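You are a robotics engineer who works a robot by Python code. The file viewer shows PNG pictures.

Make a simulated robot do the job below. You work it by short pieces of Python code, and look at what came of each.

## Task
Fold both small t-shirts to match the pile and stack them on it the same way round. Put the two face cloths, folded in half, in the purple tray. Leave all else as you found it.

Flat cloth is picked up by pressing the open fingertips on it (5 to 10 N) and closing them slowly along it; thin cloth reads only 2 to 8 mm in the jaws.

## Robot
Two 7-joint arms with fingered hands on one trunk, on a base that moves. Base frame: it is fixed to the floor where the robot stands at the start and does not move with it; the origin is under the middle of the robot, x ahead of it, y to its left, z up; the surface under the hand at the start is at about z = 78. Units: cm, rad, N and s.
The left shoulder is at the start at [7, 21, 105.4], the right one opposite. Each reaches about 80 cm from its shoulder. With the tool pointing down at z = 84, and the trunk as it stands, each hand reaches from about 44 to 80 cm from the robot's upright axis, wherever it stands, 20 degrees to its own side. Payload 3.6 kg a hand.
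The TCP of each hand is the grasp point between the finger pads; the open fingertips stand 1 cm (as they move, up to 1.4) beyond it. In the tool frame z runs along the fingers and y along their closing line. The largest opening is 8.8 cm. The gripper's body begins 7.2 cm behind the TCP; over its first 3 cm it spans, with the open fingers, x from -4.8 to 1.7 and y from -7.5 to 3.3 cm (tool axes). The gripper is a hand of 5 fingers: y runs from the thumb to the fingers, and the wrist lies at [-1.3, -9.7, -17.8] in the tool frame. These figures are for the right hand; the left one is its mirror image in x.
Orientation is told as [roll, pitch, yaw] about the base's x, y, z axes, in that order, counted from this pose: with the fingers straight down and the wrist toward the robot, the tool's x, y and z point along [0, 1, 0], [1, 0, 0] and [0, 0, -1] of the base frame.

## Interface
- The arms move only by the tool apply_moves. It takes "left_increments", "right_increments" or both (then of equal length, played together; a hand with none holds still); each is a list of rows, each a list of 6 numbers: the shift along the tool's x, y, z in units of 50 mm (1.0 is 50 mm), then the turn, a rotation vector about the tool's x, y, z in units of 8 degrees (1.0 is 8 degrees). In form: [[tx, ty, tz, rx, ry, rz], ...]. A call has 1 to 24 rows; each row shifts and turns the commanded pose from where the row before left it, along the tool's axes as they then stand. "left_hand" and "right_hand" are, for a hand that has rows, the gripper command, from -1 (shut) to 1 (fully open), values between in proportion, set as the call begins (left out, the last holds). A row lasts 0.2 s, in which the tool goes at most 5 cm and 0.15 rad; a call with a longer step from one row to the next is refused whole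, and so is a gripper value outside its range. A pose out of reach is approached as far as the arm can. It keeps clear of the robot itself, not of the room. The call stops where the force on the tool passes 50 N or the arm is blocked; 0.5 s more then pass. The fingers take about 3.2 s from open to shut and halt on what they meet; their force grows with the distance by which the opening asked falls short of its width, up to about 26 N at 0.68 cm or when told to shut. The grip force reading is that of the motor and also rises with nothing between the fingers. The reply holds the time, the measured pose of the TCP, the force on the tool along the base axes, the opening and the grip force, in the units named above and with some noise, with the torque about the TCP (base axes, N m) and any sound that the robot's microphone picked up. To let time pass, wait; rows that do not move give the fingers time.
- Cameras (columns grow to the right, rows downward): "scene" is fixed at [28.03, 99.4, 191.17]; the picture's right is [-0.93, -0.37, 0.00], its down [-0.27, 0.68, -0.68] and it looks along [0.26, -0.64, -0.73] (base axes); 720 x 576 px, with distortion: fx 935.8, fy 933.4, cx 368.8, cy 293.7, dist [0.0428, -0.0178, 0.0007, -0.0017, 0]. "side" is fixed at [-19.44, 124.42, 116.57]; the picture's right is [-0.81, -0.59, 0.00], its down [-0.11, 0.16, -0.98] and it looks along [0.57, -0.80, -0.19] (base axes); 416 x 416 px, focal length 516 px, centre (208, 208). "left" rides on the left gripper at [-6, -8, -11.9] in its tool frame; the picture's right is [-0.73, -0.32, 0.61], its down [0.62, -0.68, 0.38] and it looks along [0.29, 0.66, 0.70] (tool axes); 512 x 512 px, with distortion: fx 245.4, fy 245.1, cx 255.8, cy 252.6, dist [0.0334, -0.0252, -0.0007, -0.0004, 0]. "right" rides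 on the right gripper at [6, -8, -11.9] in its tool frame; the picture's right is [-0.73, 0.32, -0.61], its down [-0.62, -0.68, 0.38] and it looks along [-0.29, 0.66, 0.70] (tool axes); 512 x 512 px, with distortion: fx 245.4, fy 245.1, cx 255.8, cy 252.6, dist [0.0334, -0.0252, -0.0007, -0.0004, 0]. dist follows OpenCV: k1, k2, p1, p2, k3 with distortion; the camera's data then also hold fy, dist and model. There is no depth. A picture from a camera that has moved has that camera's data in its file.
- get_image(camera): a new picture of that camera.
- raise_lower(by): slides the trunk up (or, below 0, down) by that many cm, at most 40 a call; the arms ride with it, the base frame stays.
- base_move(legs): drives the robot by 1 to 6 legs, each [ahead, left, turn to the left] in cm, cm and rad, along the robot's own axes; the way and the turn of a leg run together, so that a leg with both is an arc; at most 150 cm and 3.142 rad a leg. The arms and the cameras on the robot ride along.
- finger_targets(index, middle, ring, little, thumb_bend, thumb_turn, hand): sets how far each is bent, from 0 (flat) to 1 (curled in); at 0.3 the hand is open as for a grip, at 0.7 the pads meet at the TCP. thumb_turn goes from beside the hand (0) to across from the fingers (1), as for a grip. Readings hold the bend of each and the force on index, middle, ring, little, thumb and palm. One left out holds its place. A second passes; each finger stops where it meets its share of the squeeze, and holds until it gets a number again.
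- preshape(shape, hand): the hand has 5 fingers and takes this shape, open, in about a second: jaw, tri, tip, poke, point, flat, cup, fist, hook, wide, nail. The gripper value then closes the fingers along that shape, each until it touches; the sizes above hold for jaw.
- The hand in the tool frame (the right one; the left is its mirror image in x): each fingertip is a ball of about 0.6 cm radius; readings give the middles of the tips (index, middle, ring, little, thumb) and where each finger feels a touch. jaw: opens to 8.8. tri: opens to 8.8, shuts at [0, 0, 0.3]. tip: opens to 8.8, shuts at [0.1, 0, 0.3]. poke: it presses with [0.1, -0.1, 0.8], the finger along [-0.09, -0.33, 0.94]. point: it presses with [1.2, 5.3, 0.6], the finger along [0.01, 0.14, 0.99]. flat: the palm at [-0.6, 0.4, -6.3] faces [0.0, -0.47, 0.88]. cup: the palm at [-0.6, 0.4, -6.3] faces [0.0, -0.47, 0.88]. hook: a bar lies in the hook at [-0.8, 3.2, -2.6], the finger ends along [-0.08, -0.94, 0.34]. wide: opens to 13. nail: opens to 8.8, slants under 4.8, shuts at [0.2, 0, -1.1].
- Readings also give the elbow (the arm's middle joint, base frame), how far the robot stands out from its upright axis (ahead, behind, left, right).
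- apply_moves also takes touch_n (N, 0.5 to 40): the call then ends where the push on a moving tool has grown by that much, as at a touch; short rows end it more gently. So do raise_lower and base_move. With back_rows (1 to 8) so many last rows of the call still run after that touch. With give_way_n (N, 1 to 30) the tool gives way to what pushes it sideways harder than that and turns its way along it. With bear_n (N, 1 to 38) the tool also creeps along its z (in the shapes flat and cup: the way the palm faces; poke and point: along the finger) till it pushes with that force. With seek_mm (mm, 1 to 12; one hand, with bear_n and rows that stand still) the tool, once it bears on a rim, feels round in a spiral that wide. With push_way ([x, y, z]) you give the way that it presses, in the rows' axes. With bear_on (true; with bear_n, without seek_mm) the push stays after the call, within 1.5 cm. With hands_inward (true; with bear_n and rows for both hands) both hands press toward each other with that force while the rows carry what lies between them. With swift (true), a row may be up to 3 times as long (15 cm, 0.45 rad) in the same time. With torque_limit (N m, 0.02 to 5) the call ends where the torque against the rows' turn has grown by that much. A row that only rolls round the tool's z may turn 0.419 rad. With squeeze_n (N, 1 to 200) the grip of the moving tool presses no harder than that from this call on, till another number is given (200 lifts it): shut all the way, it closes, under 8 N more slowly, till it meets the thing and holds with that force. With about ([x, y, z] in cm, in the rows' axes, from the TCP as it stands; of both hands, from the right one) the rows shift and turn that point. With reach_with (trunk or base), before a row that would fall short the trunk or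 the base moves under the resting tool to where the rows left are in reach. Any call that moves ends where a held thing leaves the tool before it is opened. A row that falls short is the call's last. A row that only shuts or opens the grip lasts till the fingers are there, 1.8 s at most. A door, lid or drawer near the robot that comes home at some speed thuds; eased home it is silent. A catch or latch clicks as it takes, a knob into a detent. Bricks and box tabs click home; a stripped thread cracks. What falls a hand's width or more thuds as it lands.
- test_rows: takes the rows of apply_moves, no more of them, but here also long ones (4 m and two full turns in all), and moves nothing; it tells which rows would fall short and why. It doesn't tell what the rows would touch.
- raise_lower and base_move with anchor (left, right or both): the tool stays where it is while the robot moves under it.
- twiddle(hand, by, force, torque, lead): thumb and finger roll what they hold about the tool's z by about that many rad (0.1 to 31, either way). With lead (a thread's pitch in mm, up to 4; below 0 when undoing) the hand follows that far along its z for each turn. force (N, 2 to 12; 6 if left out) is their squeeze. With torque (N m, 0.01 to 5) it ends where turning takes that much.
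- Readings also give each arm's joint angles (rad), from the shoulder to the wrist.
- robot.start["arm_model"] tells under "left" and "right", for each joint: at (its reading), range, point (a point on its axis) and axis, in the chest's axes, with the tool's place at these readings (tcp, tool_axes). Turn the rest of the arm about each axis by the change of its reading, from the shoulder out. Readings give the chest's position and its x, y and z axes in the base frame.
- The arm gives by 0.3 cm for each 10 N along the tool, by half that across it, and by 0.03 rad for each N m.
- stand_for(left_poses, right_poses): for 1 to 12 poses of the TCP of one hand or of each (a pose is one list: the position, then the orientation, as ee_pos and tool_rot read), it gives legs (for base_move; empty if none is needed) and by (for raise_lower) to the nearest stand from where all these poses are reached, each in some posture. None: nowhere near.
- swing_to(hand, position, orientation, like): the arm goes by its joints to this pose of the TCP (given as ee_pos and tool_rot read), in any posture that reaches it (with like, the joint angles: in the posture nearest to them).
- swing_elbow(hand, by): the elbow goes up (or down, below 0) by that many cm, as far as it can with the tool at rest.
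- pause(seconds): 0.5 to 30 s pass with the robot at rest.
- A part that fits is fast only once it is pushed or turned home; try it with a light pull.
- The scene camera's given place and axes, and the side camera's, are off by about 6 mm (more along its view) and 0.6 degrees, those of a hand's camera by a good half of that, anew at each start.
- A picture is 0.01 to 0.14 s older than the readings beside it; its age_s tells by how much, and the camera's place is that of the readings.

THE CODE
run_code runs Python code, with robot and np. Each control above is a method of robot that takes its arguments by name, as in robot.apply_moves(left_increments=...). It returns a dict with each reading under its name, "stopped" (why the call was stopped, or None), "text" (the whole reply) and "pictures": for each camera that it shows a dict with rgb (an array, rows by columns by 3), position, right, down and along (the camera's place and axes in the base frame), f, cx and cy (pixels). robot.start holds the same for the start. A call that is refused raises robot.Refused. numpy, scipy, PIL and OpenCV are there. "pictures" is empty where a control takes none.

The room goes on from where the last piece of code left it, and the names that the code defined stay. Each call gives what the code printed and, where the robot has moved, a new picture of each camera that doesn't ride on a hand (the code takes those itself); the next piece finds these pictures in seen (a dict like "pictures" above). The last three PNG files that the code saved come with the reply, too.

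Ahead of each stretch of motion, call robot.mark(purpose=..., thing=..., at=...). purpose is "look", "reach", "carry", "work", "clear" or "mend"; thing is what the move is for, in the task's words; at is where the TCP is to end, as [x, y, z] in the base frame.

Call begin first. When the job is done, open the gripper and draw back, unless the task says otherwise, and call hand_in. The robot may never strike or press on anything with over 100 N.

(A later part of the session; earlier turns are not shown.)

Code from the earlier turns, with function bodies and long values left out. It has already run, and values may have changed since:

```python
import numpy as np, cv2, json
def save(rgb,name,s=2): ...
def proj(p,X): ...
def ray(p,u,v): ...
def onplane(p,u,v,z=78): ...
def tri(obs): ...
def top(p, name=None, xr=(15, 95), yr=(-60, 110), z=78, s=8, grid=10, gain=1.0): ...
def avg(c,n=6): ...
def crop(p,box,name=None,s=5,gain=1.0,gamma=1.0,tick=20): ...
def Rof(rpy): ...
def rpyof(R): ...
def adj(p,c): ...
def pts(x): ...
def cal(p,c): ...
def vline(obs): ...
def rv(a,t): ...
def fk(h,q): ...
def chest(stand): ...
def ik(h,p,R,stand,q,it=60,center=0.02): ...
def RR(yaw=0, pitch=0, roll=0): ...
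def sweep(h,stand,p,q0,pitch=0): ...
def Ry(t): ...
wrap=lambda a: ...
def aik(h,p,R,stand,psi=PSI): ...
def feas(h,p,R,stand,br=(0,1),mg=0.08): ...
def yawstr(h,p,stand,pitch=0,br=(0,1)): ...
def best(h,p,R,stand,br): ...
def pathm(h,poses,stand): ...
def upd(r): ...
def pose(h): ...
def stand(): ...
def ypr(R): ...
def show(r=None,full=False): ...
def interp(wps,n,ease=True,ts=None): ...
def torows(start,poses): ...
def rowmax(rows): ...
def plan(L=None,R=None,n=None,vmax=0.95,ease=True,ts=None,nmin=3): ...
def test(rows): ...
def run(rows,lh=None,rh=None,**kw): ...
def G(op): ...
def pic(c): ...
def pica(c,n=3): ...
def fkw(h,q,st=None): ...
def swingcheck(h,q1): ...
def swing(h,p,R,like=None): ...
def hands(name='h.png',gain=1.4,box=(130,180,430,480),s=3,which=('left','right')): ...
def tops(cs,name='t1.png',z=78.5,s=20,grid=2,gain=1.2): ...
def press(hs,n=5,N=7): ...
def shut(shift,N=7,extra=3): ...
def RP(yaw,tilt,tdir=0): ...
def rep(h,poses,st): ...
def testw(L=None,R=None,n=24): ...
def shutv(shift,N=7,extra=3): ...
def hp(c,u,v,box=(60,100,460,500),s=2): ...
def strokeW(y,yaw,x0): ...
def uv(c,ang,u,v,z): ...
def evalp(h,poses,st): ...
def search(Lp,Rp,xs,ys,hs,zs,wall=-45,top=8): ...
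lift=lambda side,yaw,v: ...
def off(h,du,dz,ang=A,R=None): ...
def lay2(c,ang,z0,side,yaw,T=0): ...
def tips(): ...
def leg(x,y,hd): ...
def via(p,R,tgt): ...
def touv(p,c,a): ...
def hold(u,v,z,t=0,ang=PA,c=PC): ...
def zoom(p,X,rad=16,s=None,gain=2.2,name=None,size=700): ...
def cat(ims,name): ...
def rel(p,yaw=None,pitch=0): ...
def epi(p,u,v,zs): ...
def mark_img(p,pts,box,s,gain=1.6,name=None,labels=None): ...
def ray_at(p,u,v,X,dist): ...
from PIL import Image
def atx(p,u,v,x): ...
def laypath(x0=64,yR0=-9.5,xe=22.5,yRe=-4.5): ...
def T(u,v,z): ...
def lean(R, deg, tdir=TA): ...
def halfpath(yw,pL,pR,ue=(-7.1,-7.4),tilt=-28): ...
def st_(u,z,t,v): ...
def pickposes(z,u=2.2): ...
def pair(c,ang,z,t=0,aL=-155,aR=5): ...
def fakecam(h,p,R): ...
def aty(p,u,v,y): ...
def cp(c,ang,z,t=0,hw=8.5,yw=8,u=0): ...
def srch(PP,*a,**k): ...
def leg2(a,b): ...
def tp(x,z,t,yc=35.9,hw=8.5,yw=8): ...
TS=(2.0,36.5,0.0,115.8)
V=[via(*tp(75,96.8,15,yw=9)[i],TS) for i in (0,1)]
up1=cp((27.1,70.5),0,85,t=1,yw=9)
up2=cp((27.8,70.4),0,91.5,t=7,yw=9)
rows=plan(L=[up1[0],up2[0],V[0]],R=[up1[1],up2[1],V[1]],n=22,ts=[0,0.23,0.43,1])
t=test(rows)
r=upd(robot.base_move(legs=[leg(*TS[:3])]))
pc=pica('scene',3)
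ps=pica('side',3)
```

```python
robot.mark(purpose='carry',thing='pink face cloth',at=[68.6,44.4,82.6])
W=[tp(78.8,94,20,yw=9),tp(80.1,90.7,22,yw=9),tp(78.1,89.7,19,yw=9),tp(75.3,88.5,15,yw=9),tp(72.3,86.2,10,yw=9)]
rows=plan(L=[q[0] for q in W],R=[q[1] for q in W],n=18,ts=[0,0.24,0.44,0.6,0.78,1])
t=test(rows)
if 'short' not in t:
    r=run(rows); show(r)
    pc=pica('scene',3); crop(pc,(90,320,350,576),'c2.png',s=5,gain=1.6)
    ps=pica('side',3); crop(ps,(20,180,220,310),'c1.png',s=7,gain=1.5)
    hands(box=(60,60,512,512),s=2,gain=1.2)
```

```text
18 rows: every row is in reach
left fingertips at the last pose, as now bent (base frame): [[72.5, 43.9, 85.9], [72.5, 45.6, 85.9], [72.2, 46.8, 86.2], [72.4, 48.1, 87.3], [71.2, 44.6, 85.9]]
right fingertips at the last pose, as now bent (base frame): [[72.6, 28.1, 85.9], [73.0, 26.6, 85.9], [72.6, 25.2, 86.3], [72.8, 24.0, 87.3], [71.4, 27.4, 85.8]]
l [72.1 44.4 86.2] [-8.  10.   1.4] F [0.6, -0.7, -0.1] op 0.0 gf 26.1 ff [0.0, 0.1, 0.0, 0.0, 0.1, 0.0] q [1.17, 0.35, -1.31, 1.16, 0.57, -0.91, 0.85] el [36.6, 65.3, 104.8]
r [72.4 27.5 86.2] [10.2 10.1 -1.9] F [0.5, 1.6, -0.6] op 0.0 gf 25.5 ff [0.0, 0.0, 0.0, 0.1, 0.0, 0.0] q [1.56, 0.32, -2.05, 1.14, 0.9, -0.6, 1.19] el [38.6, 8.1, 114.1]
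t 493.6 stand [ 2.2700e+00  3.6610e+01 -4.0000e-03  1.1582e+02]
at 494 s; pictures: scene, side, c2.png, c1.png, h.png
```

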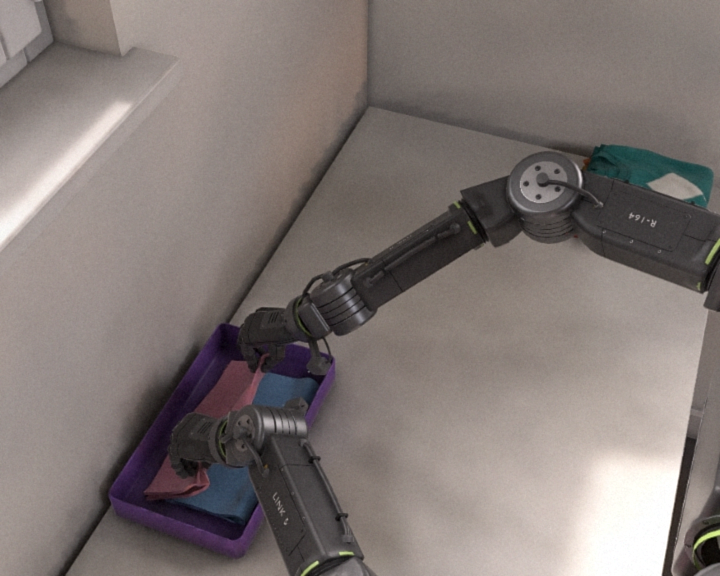

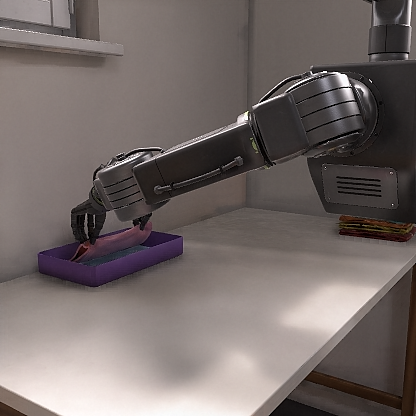

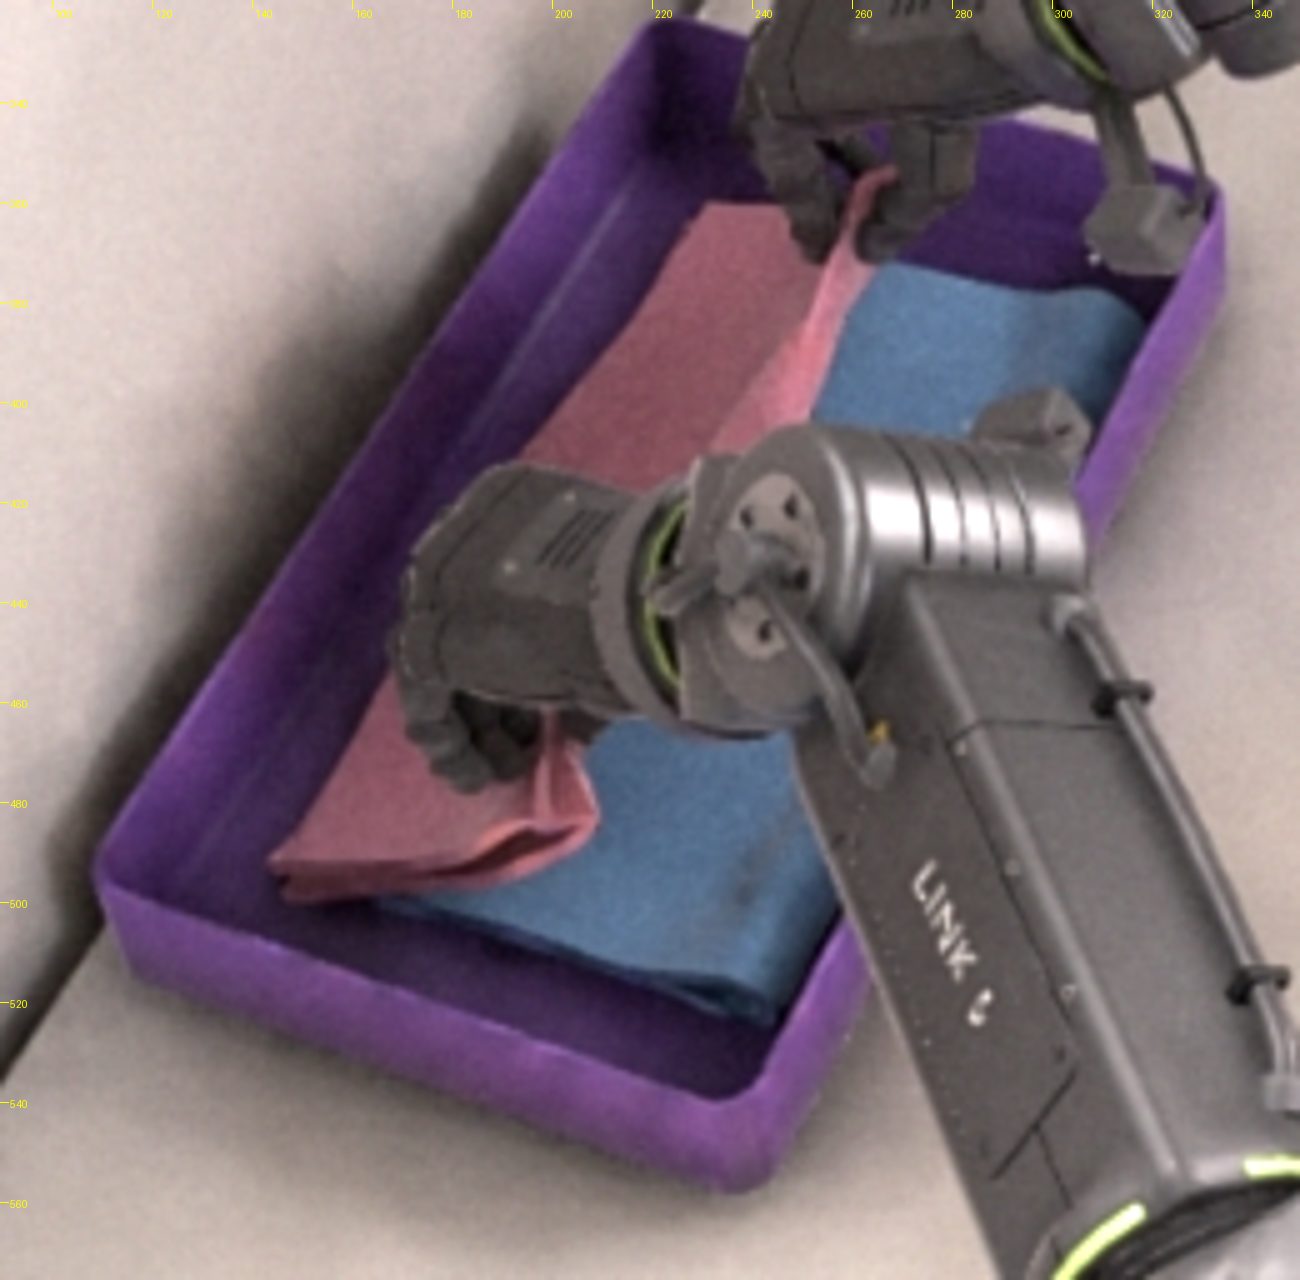

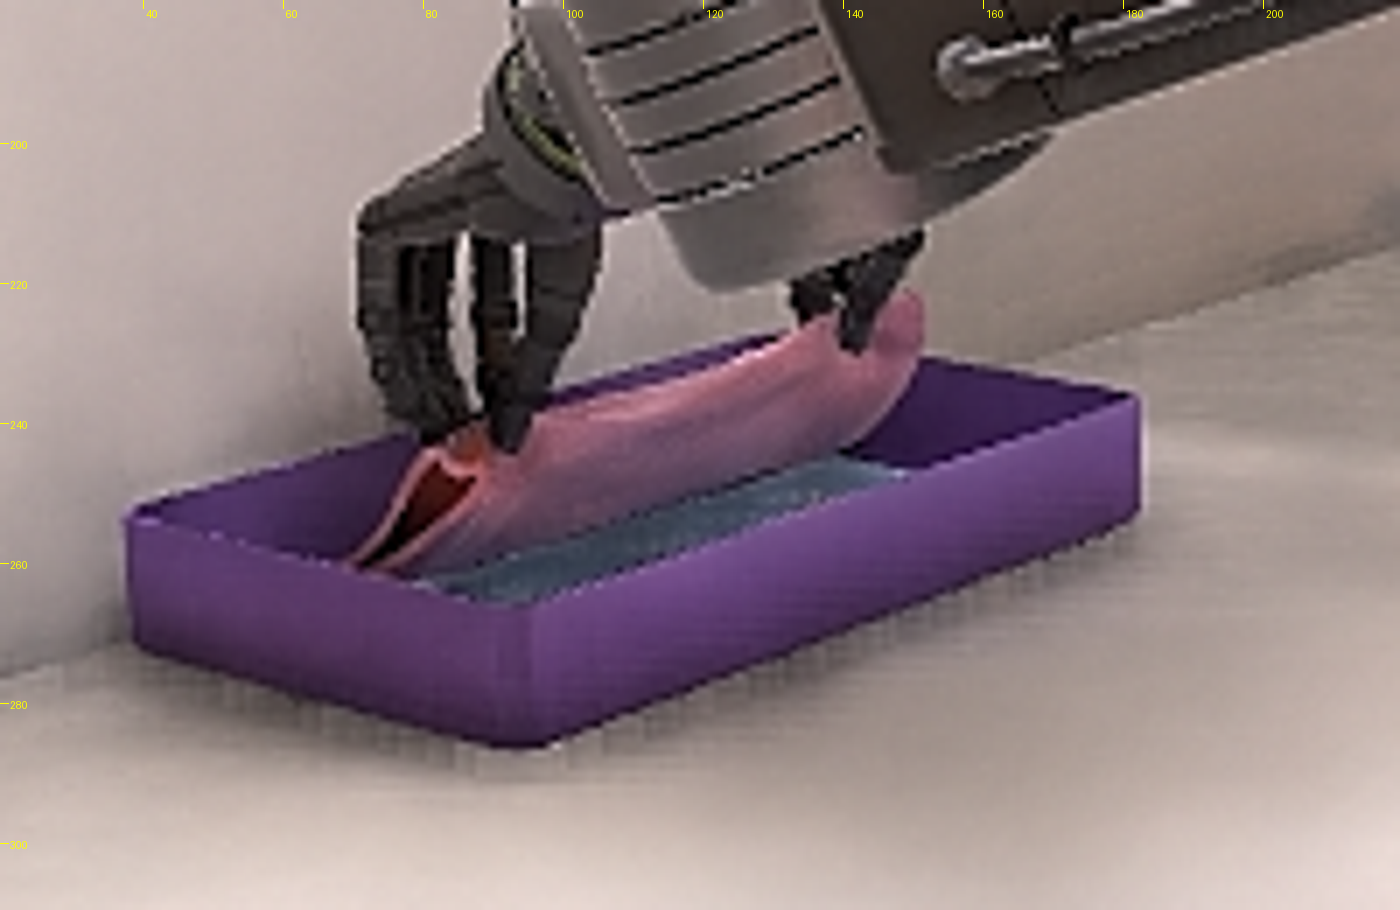

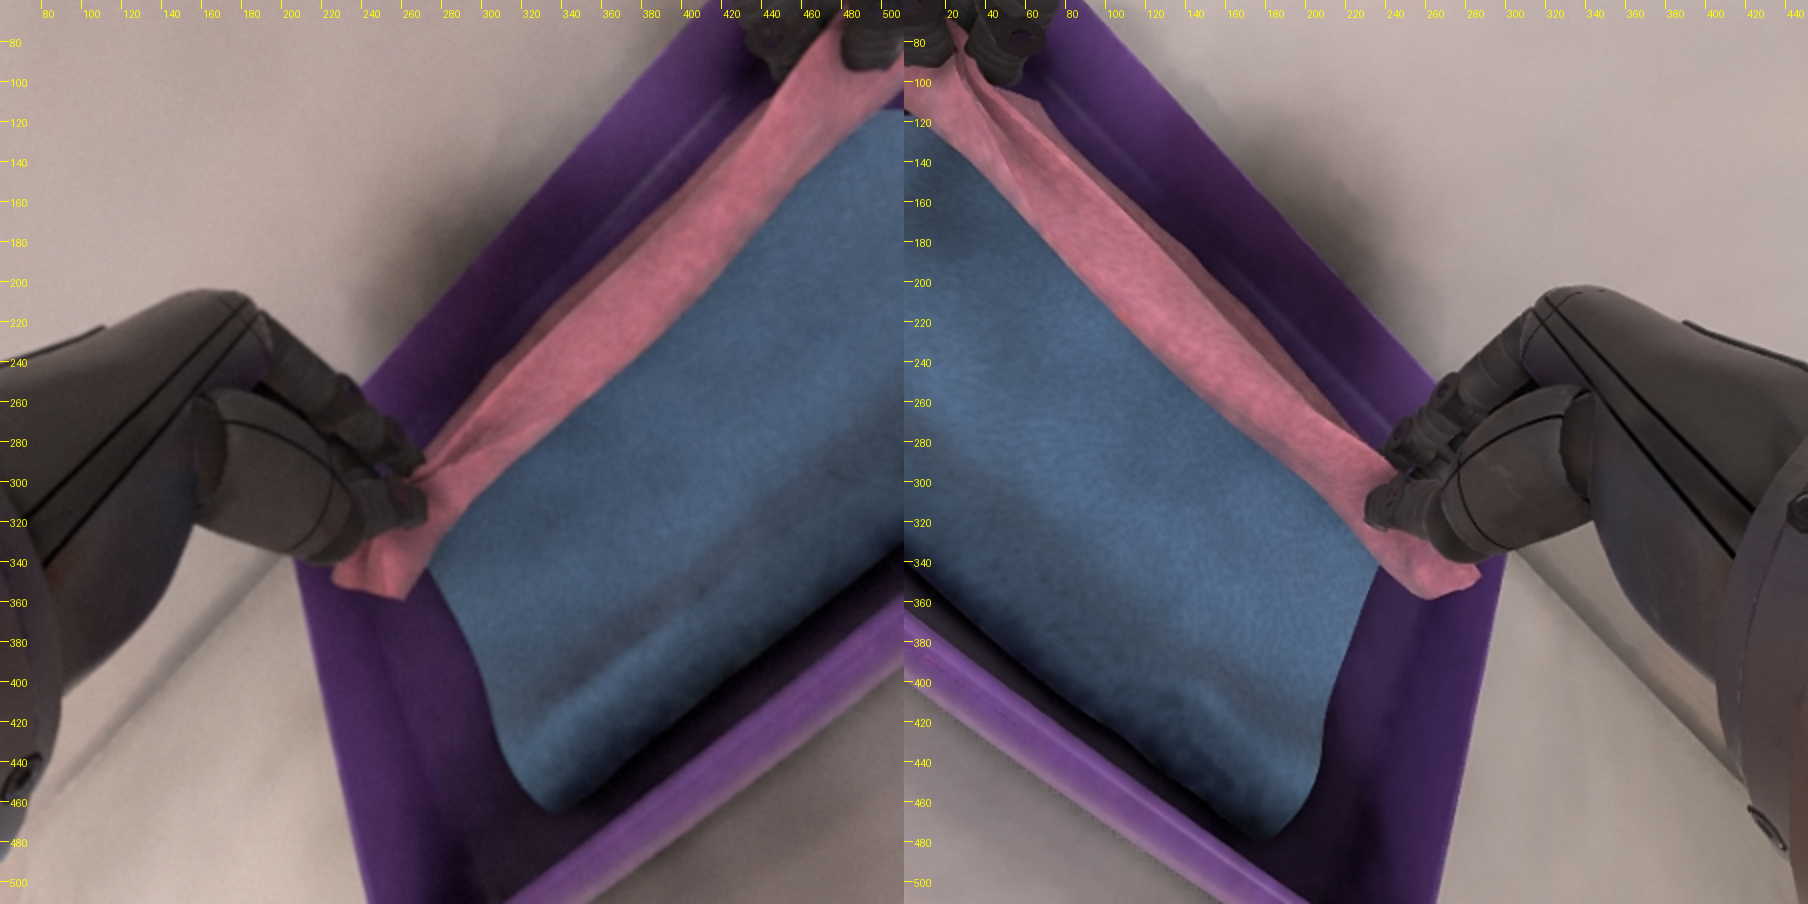

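```python
print('free corners',onplane(pc,145,494,79.3),onplane(pc,231,360,79.5))
W=[tp(70.1,84.3,9,yw=9),tp(68.5,82.6,8,yw=9)]
rows=plan(L=[q[0] for q in W],R=[q[1] for q in W],n=7,ts=[0,0.55,1])
r=run(rows); show(r)
pc=pica('scene',3); crop(pc,(90,320,350,576),'c2.png',s=5,gain=1.6)
hands(box=(60,60,512,512),s=2,gain=1.3)
```

```text
free corners [79.23913822 48.27487742 79.3       ] [79.35648655 23.37484081 79.5       ]
l [68.3 44.3 82.6] [-8.   7.7  1.3] F [0.7, -1.2, -0.1] op 0.0 gf 26.1 ff [0.0, 0.0, 0.0, 0.0, 0.0, 0.0] q [1.08, 0.4, -1.32, 1.29, 0.51, -0.96, 0.93] el [35.2, 66.9, 102.7]
r [68.6 27.3 82.6] [10.   7.8 -0.8] F [1.3, 1.5, -0.8] op 0.0 gf 25.5 ff [0.0, 0.0, 0.0, 0.0, 0.1, 0.1] q [1.52, 0.38, -2.06, 1.28, 0.77, -0.63, 1.34] el [38.0, 6.3, 113.0]
t 495.5 stand [ 2.2600e+00  3.6600e+01 -4.0000e-03  1.1577e+02]
at 496 s; pictures: scene, side, c2.png, h.png
```

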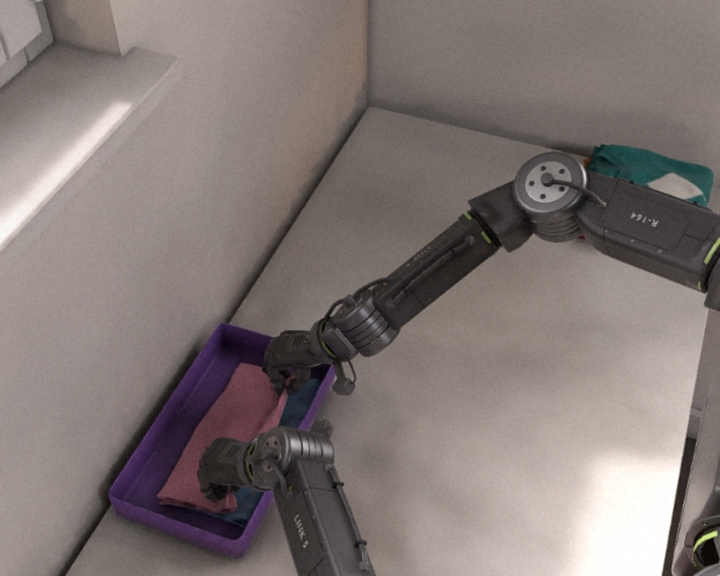

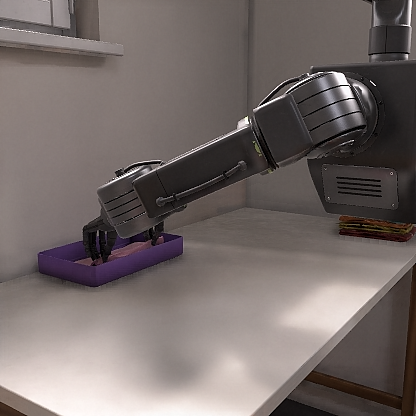

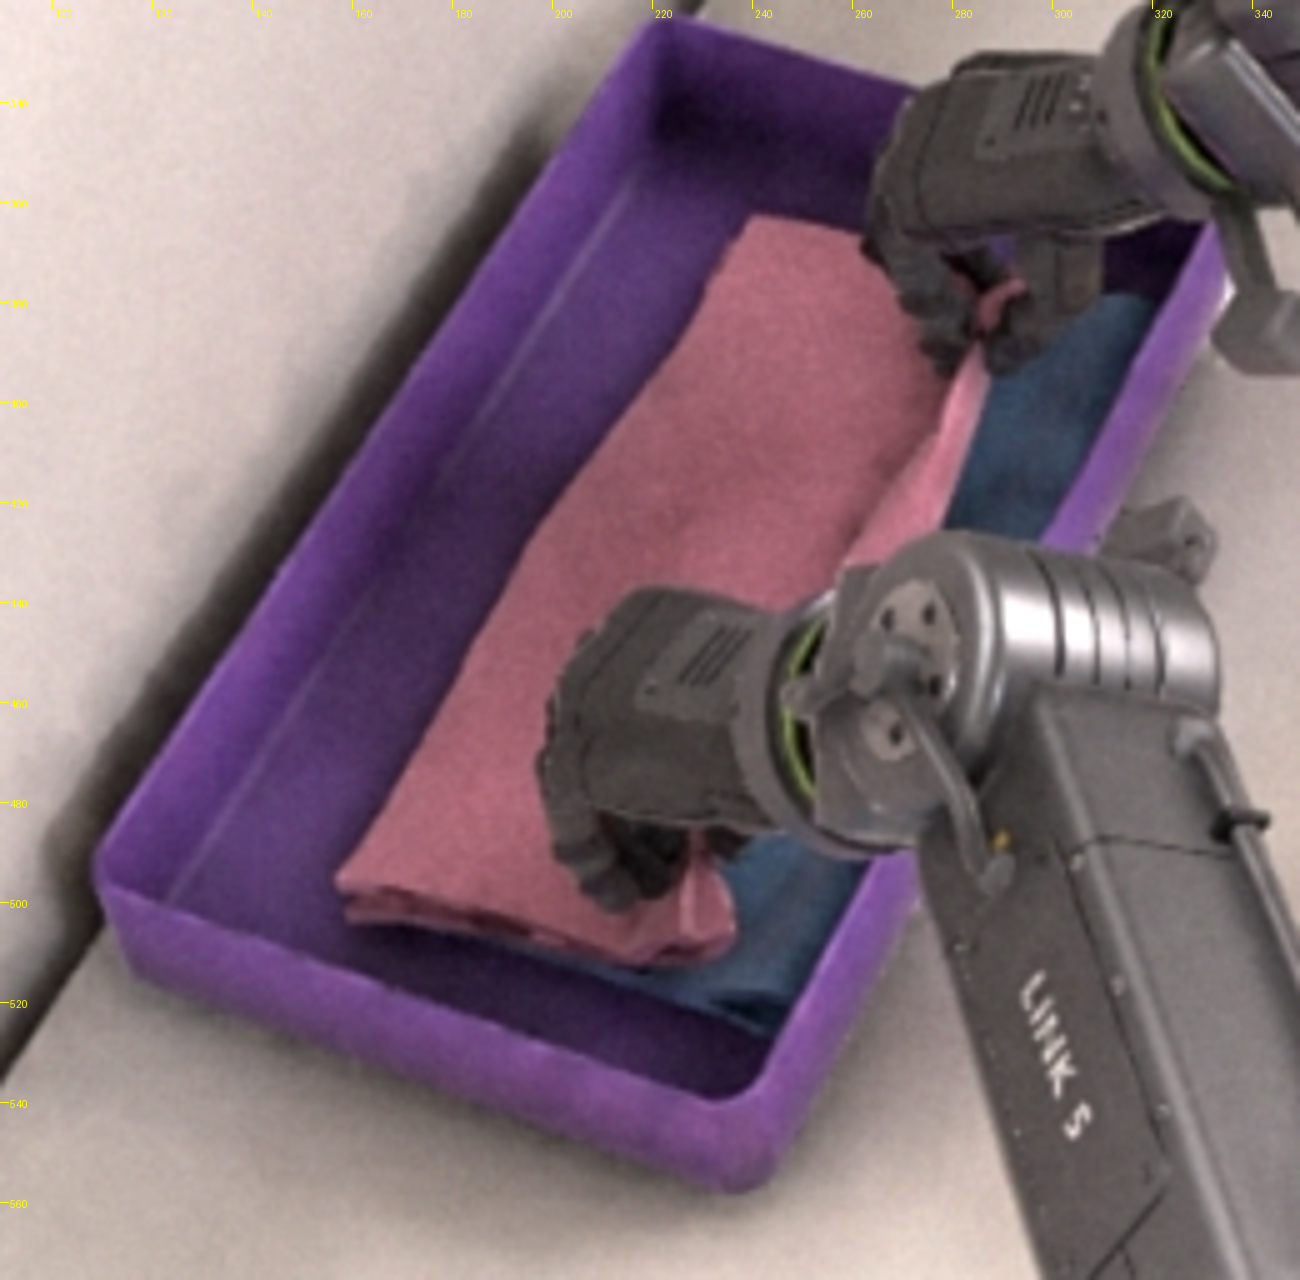

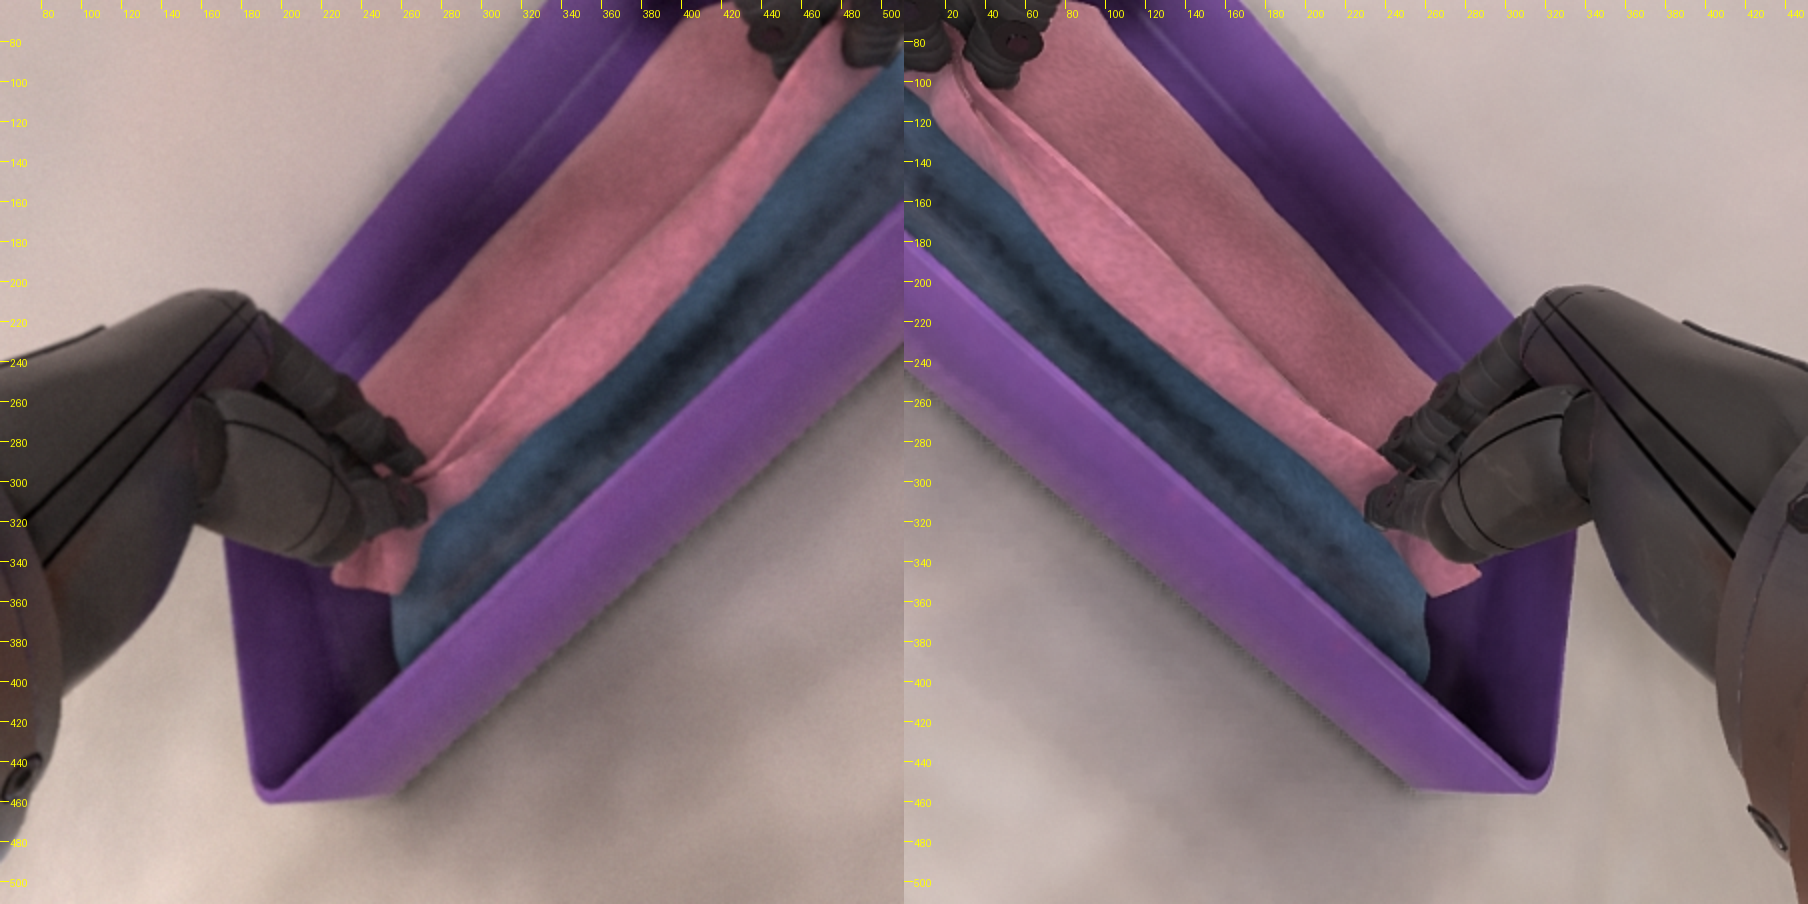

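```python
robot.mark(purpose='clear',thing='pink face cloth',at=[66.5,44.4,91])
W=[tp(68.6,83.1,8,yw=9)]
rows=plan(L=[q[0] for q in W],R=[q[1] for q in W],n=5)
r=run(rows,lh=G(2.4),rh=G(2.4)); show(r)
W=[tp(68.7,86.3,8,yw=9),tp(66.5,92,8,yw=9)]
rows=plan(L=[q[0] for q in W],R=[q[1] for q in W],n=7,ts=[0,0.45,1])
r=run(rows,lh=G(2.4),rh=G(2.4)); show(r)
pc=pica('scene',4); crop(pc,(90,320,350,576),'c2.png',s=5,gain=1.6)
hands(box=(60,60,512,512),s=2)
tops([('left',(60,85),(16,56)),('right',(60,85),(16,56))],z=80.2,s=22,gain=1.5)
```

```text
l [68.4 44.4 83.1] [-8.   8.2  1.2] F [0.1, 0.5, -0.6] op 2.75 gf 0.0 ff [0.0, 0.0, 0.0, 0.0, 0.0, 0.0] q [1.09, 0.41, -1.31, 1.3, 0.51, -0.96, 0.93] el [35.2, 67.1, 102.8]
r [68.6 27.4 83.1] [10.1  7.9 -1.3] F [0.1, -1.2, -0.4] op 2.55 gf 0.1 ff [0.1, 0.0, 0.0, 0.0, 0.0, 0.0] q [1.53, 0.38, -2.06, 1.29, 0.78, -0.65, 1.33] el [38.0, 6.4, 113.2]
t 497.8 stand [ 2.2500e+00  3.6610e+01 -4.0000e-03  1.1577e+02]
l [66.4 44.3 92. ] [-8.1  7.9  1.5] F [0.4, 0.8, -0.3] op 2.75 gf 0.0 ff [0.0, 0.1, 0.0, 0.0, 0.0, 0.0] q [1.21, 0.49, -1.28, 1.54, 0.62, -1.18, 0.94] el [35.8, 69.5, 106.6]
r [66.6 27.3 92. ] [10.1  7.9 -1.3] F [0.9, 0.0, -1.3] op 2.55 gf 0.0 ff [0.0, 0.0, 0.1, 0.1, 0.1, 0.0] q [1.73, 0.48, -2.04, 1.53, 0.91, -0.78, 1.28] el [36.9, 3.5, 119.0]
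t 499.6 stand [ 2.2400e+00  3.6600e+01 -4.0000e-03  1.1585e+02]
at 500 s; pictures: scene, side, c2.png, h.png, t1.png
```

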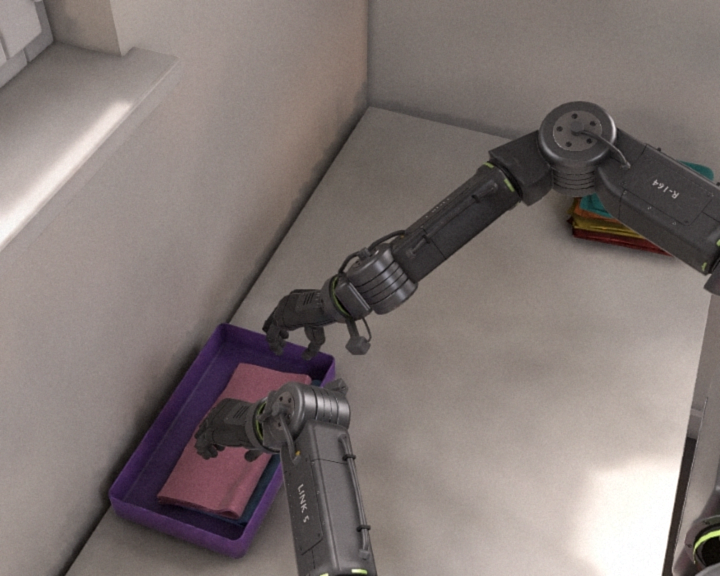

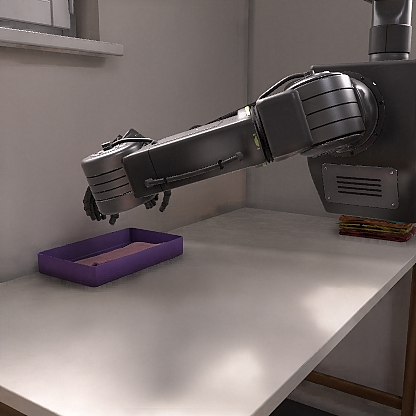

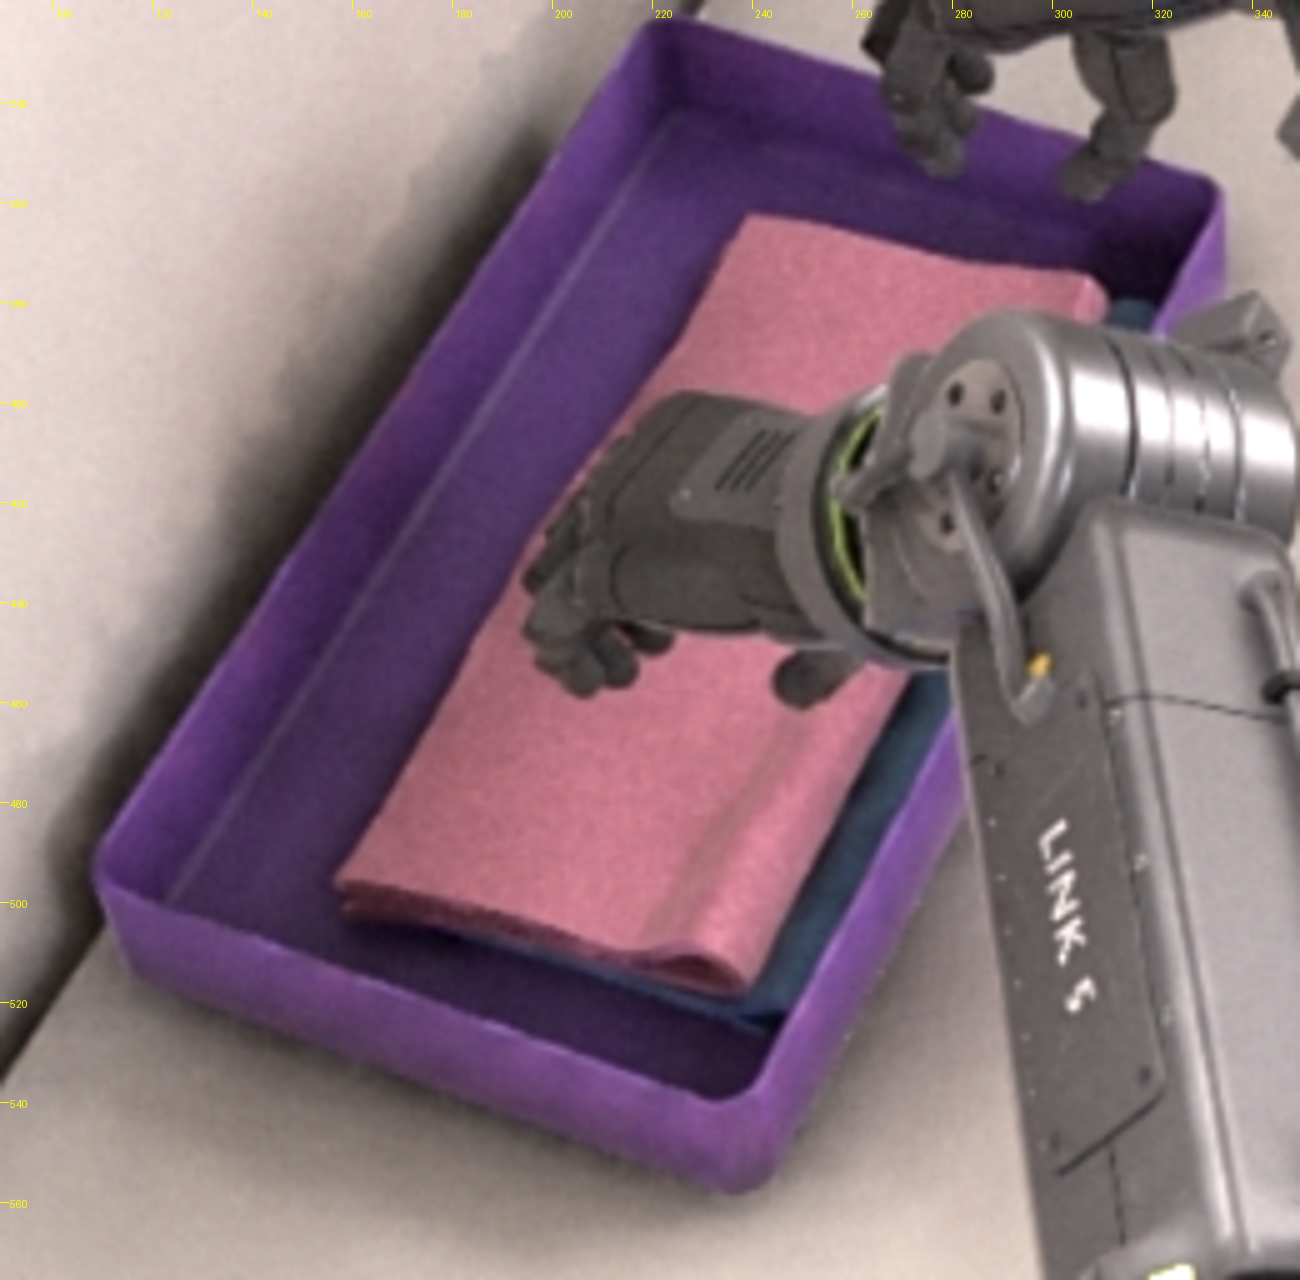

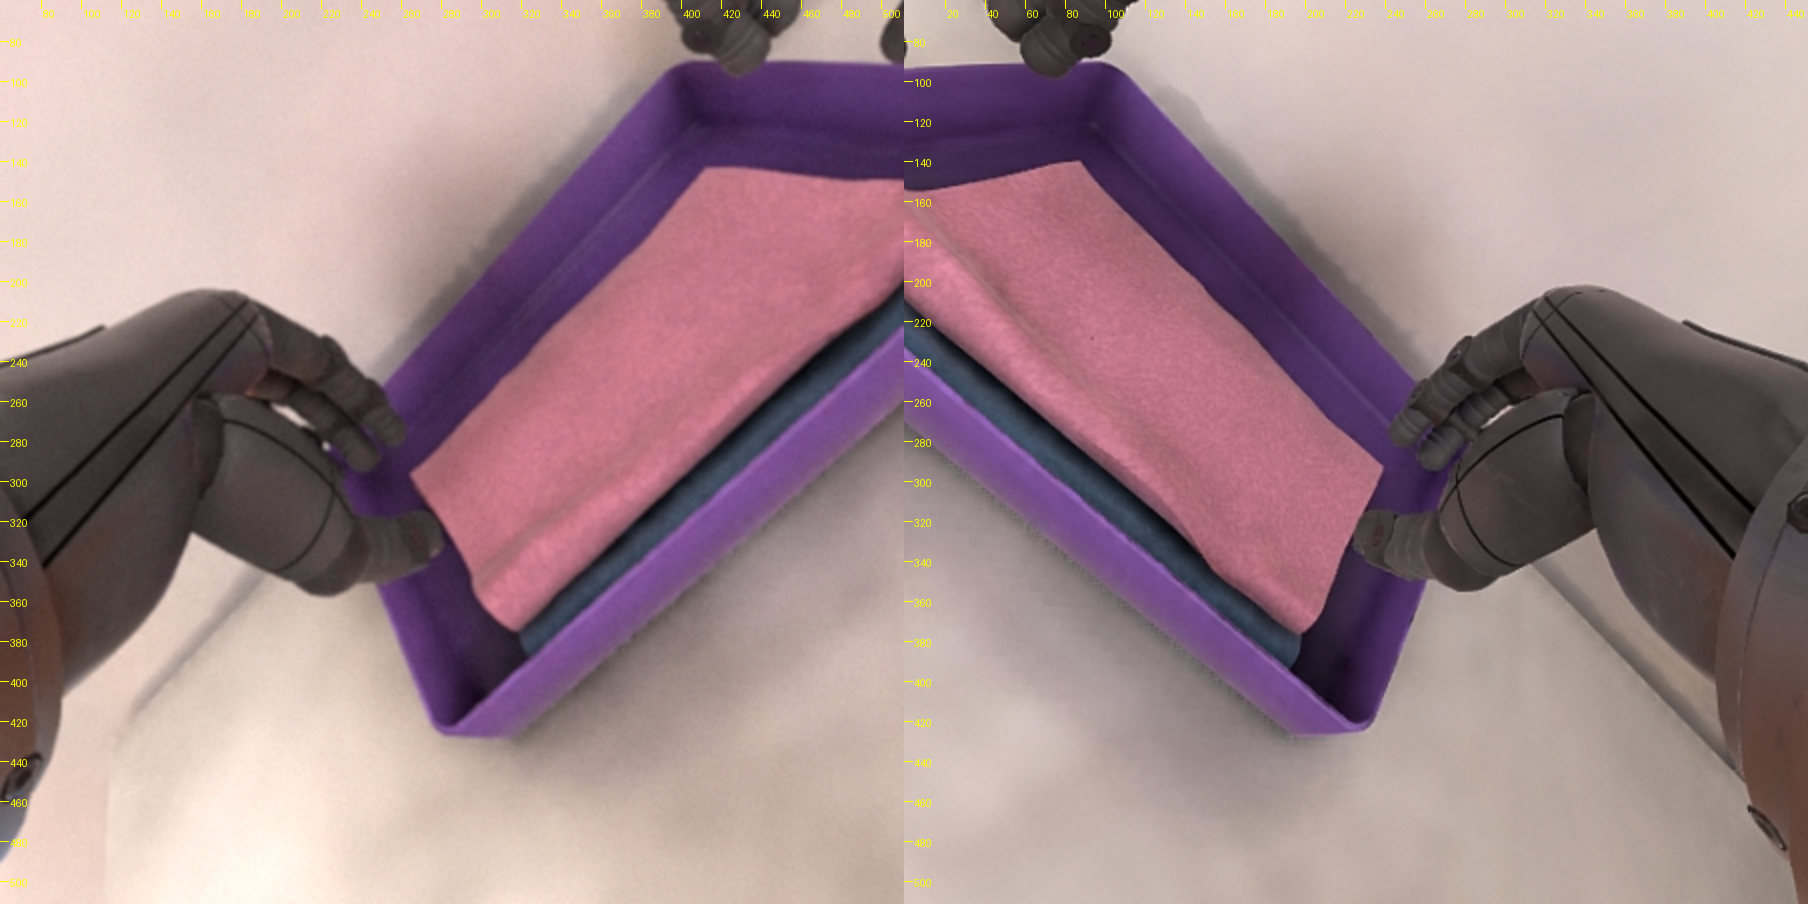

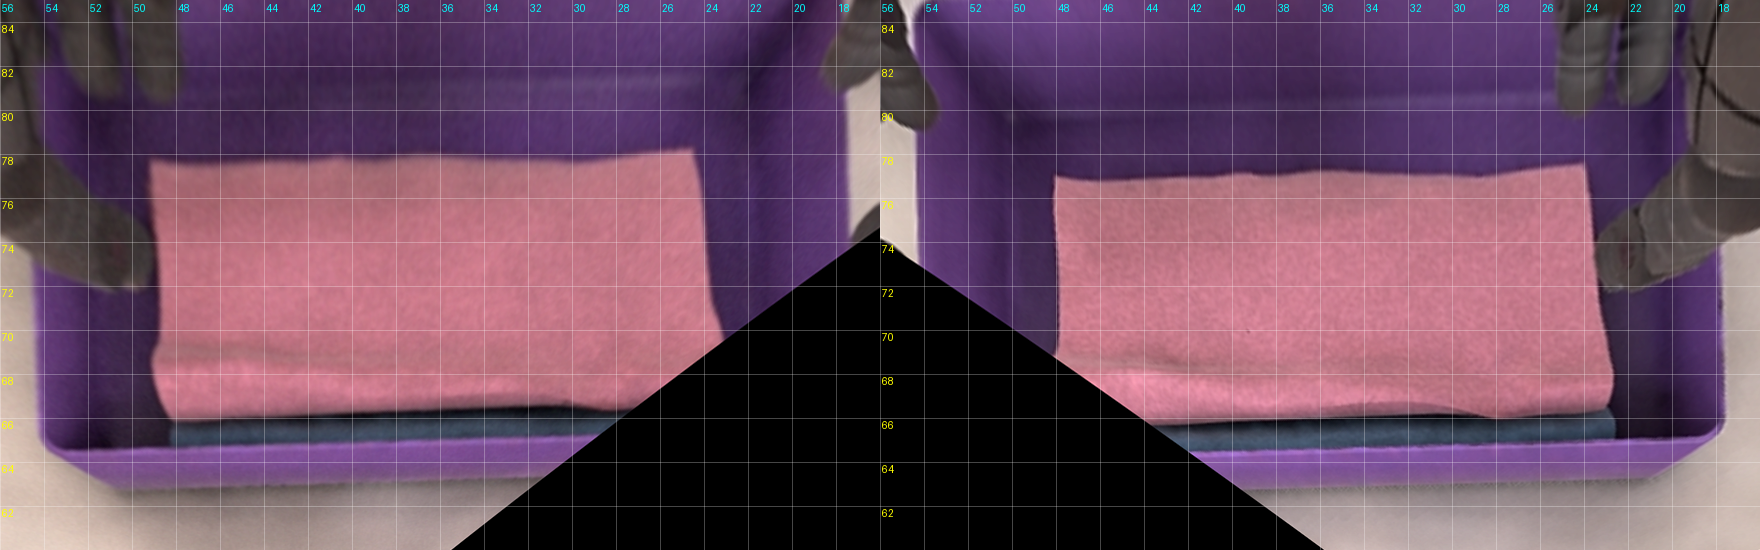

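```python
robot.mark(purpose='clear',thing='purple tray',at=[52,47,99])
W=cp((52,36),0,99,t=15,hw=11,yw=9)
rows=plan(L=[W[0]],R=[W[1]],n=10); t=test(rows)
if 'short' not in t:
    r=run(rows,lh=1,rh=1); show(r)
pc=pica('scene',4); crop(pc,(90,310,350,570),'c2.png',s=5,gain=1.6)
ps=pica('side',4); crop(ps,(0,120,416,330),'c1.png',s=4,gain=1.5)
Image.fromarray(np.asarray(robot.start['pictures']['scene']['rgb']).astype(np.uint8)).save('s0.png')
```

```text
10 rows: every row is in reach
left fingertips at the last pose, as now bent (base frame): [[53.8, 46.4, 99.2], [54.0, 47.8, 99.2], [54.2, 49.1, 99.5], [54.2, 50.4, 100.7], [50.3, 47.5, 98.4]]
right fingertips at the last pose, as now bent (base frame): [[53.8, 25.8, 99.2], [54.0, 24.4, 99.2], [54.1, 23.1, 99.5], [54.2, 21.8, 100.6], [50.3, 24.7, 98.3]]
l [52.  47.1 99.1] [-9.3 14.7  2.2] F [0.6, 1.0, -0.3] op 8.77 gf 0.1 ff [0.0, 0.0, 0.0, 0.0, 0.1, 0.0] q [1.55, 0.84, -1.61, 2.28, 0.62, -1.36, 1.4] el [31.6, 78.4, 115.1]
r [52. 25. 99.] [ 9.3 14.7 -2.4] F [1.4, -0.9, -0.8] op 8.19 gf 0.1 ff [0.1, 0.0, 0.1, 0.0, 0.1, 0.0] q [1.93, 0.8, -2.04, 2.28, 0.66, -1.16, 1.61] el [30.9, -4.7, 122.7]
t 502.3 stand [ 2.1400e+00  3.6620e+01 -4.0000e-03  1.1574e+02]
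at 506 s; pictures: scene, side, c2.png, c1.png, s0.png
```

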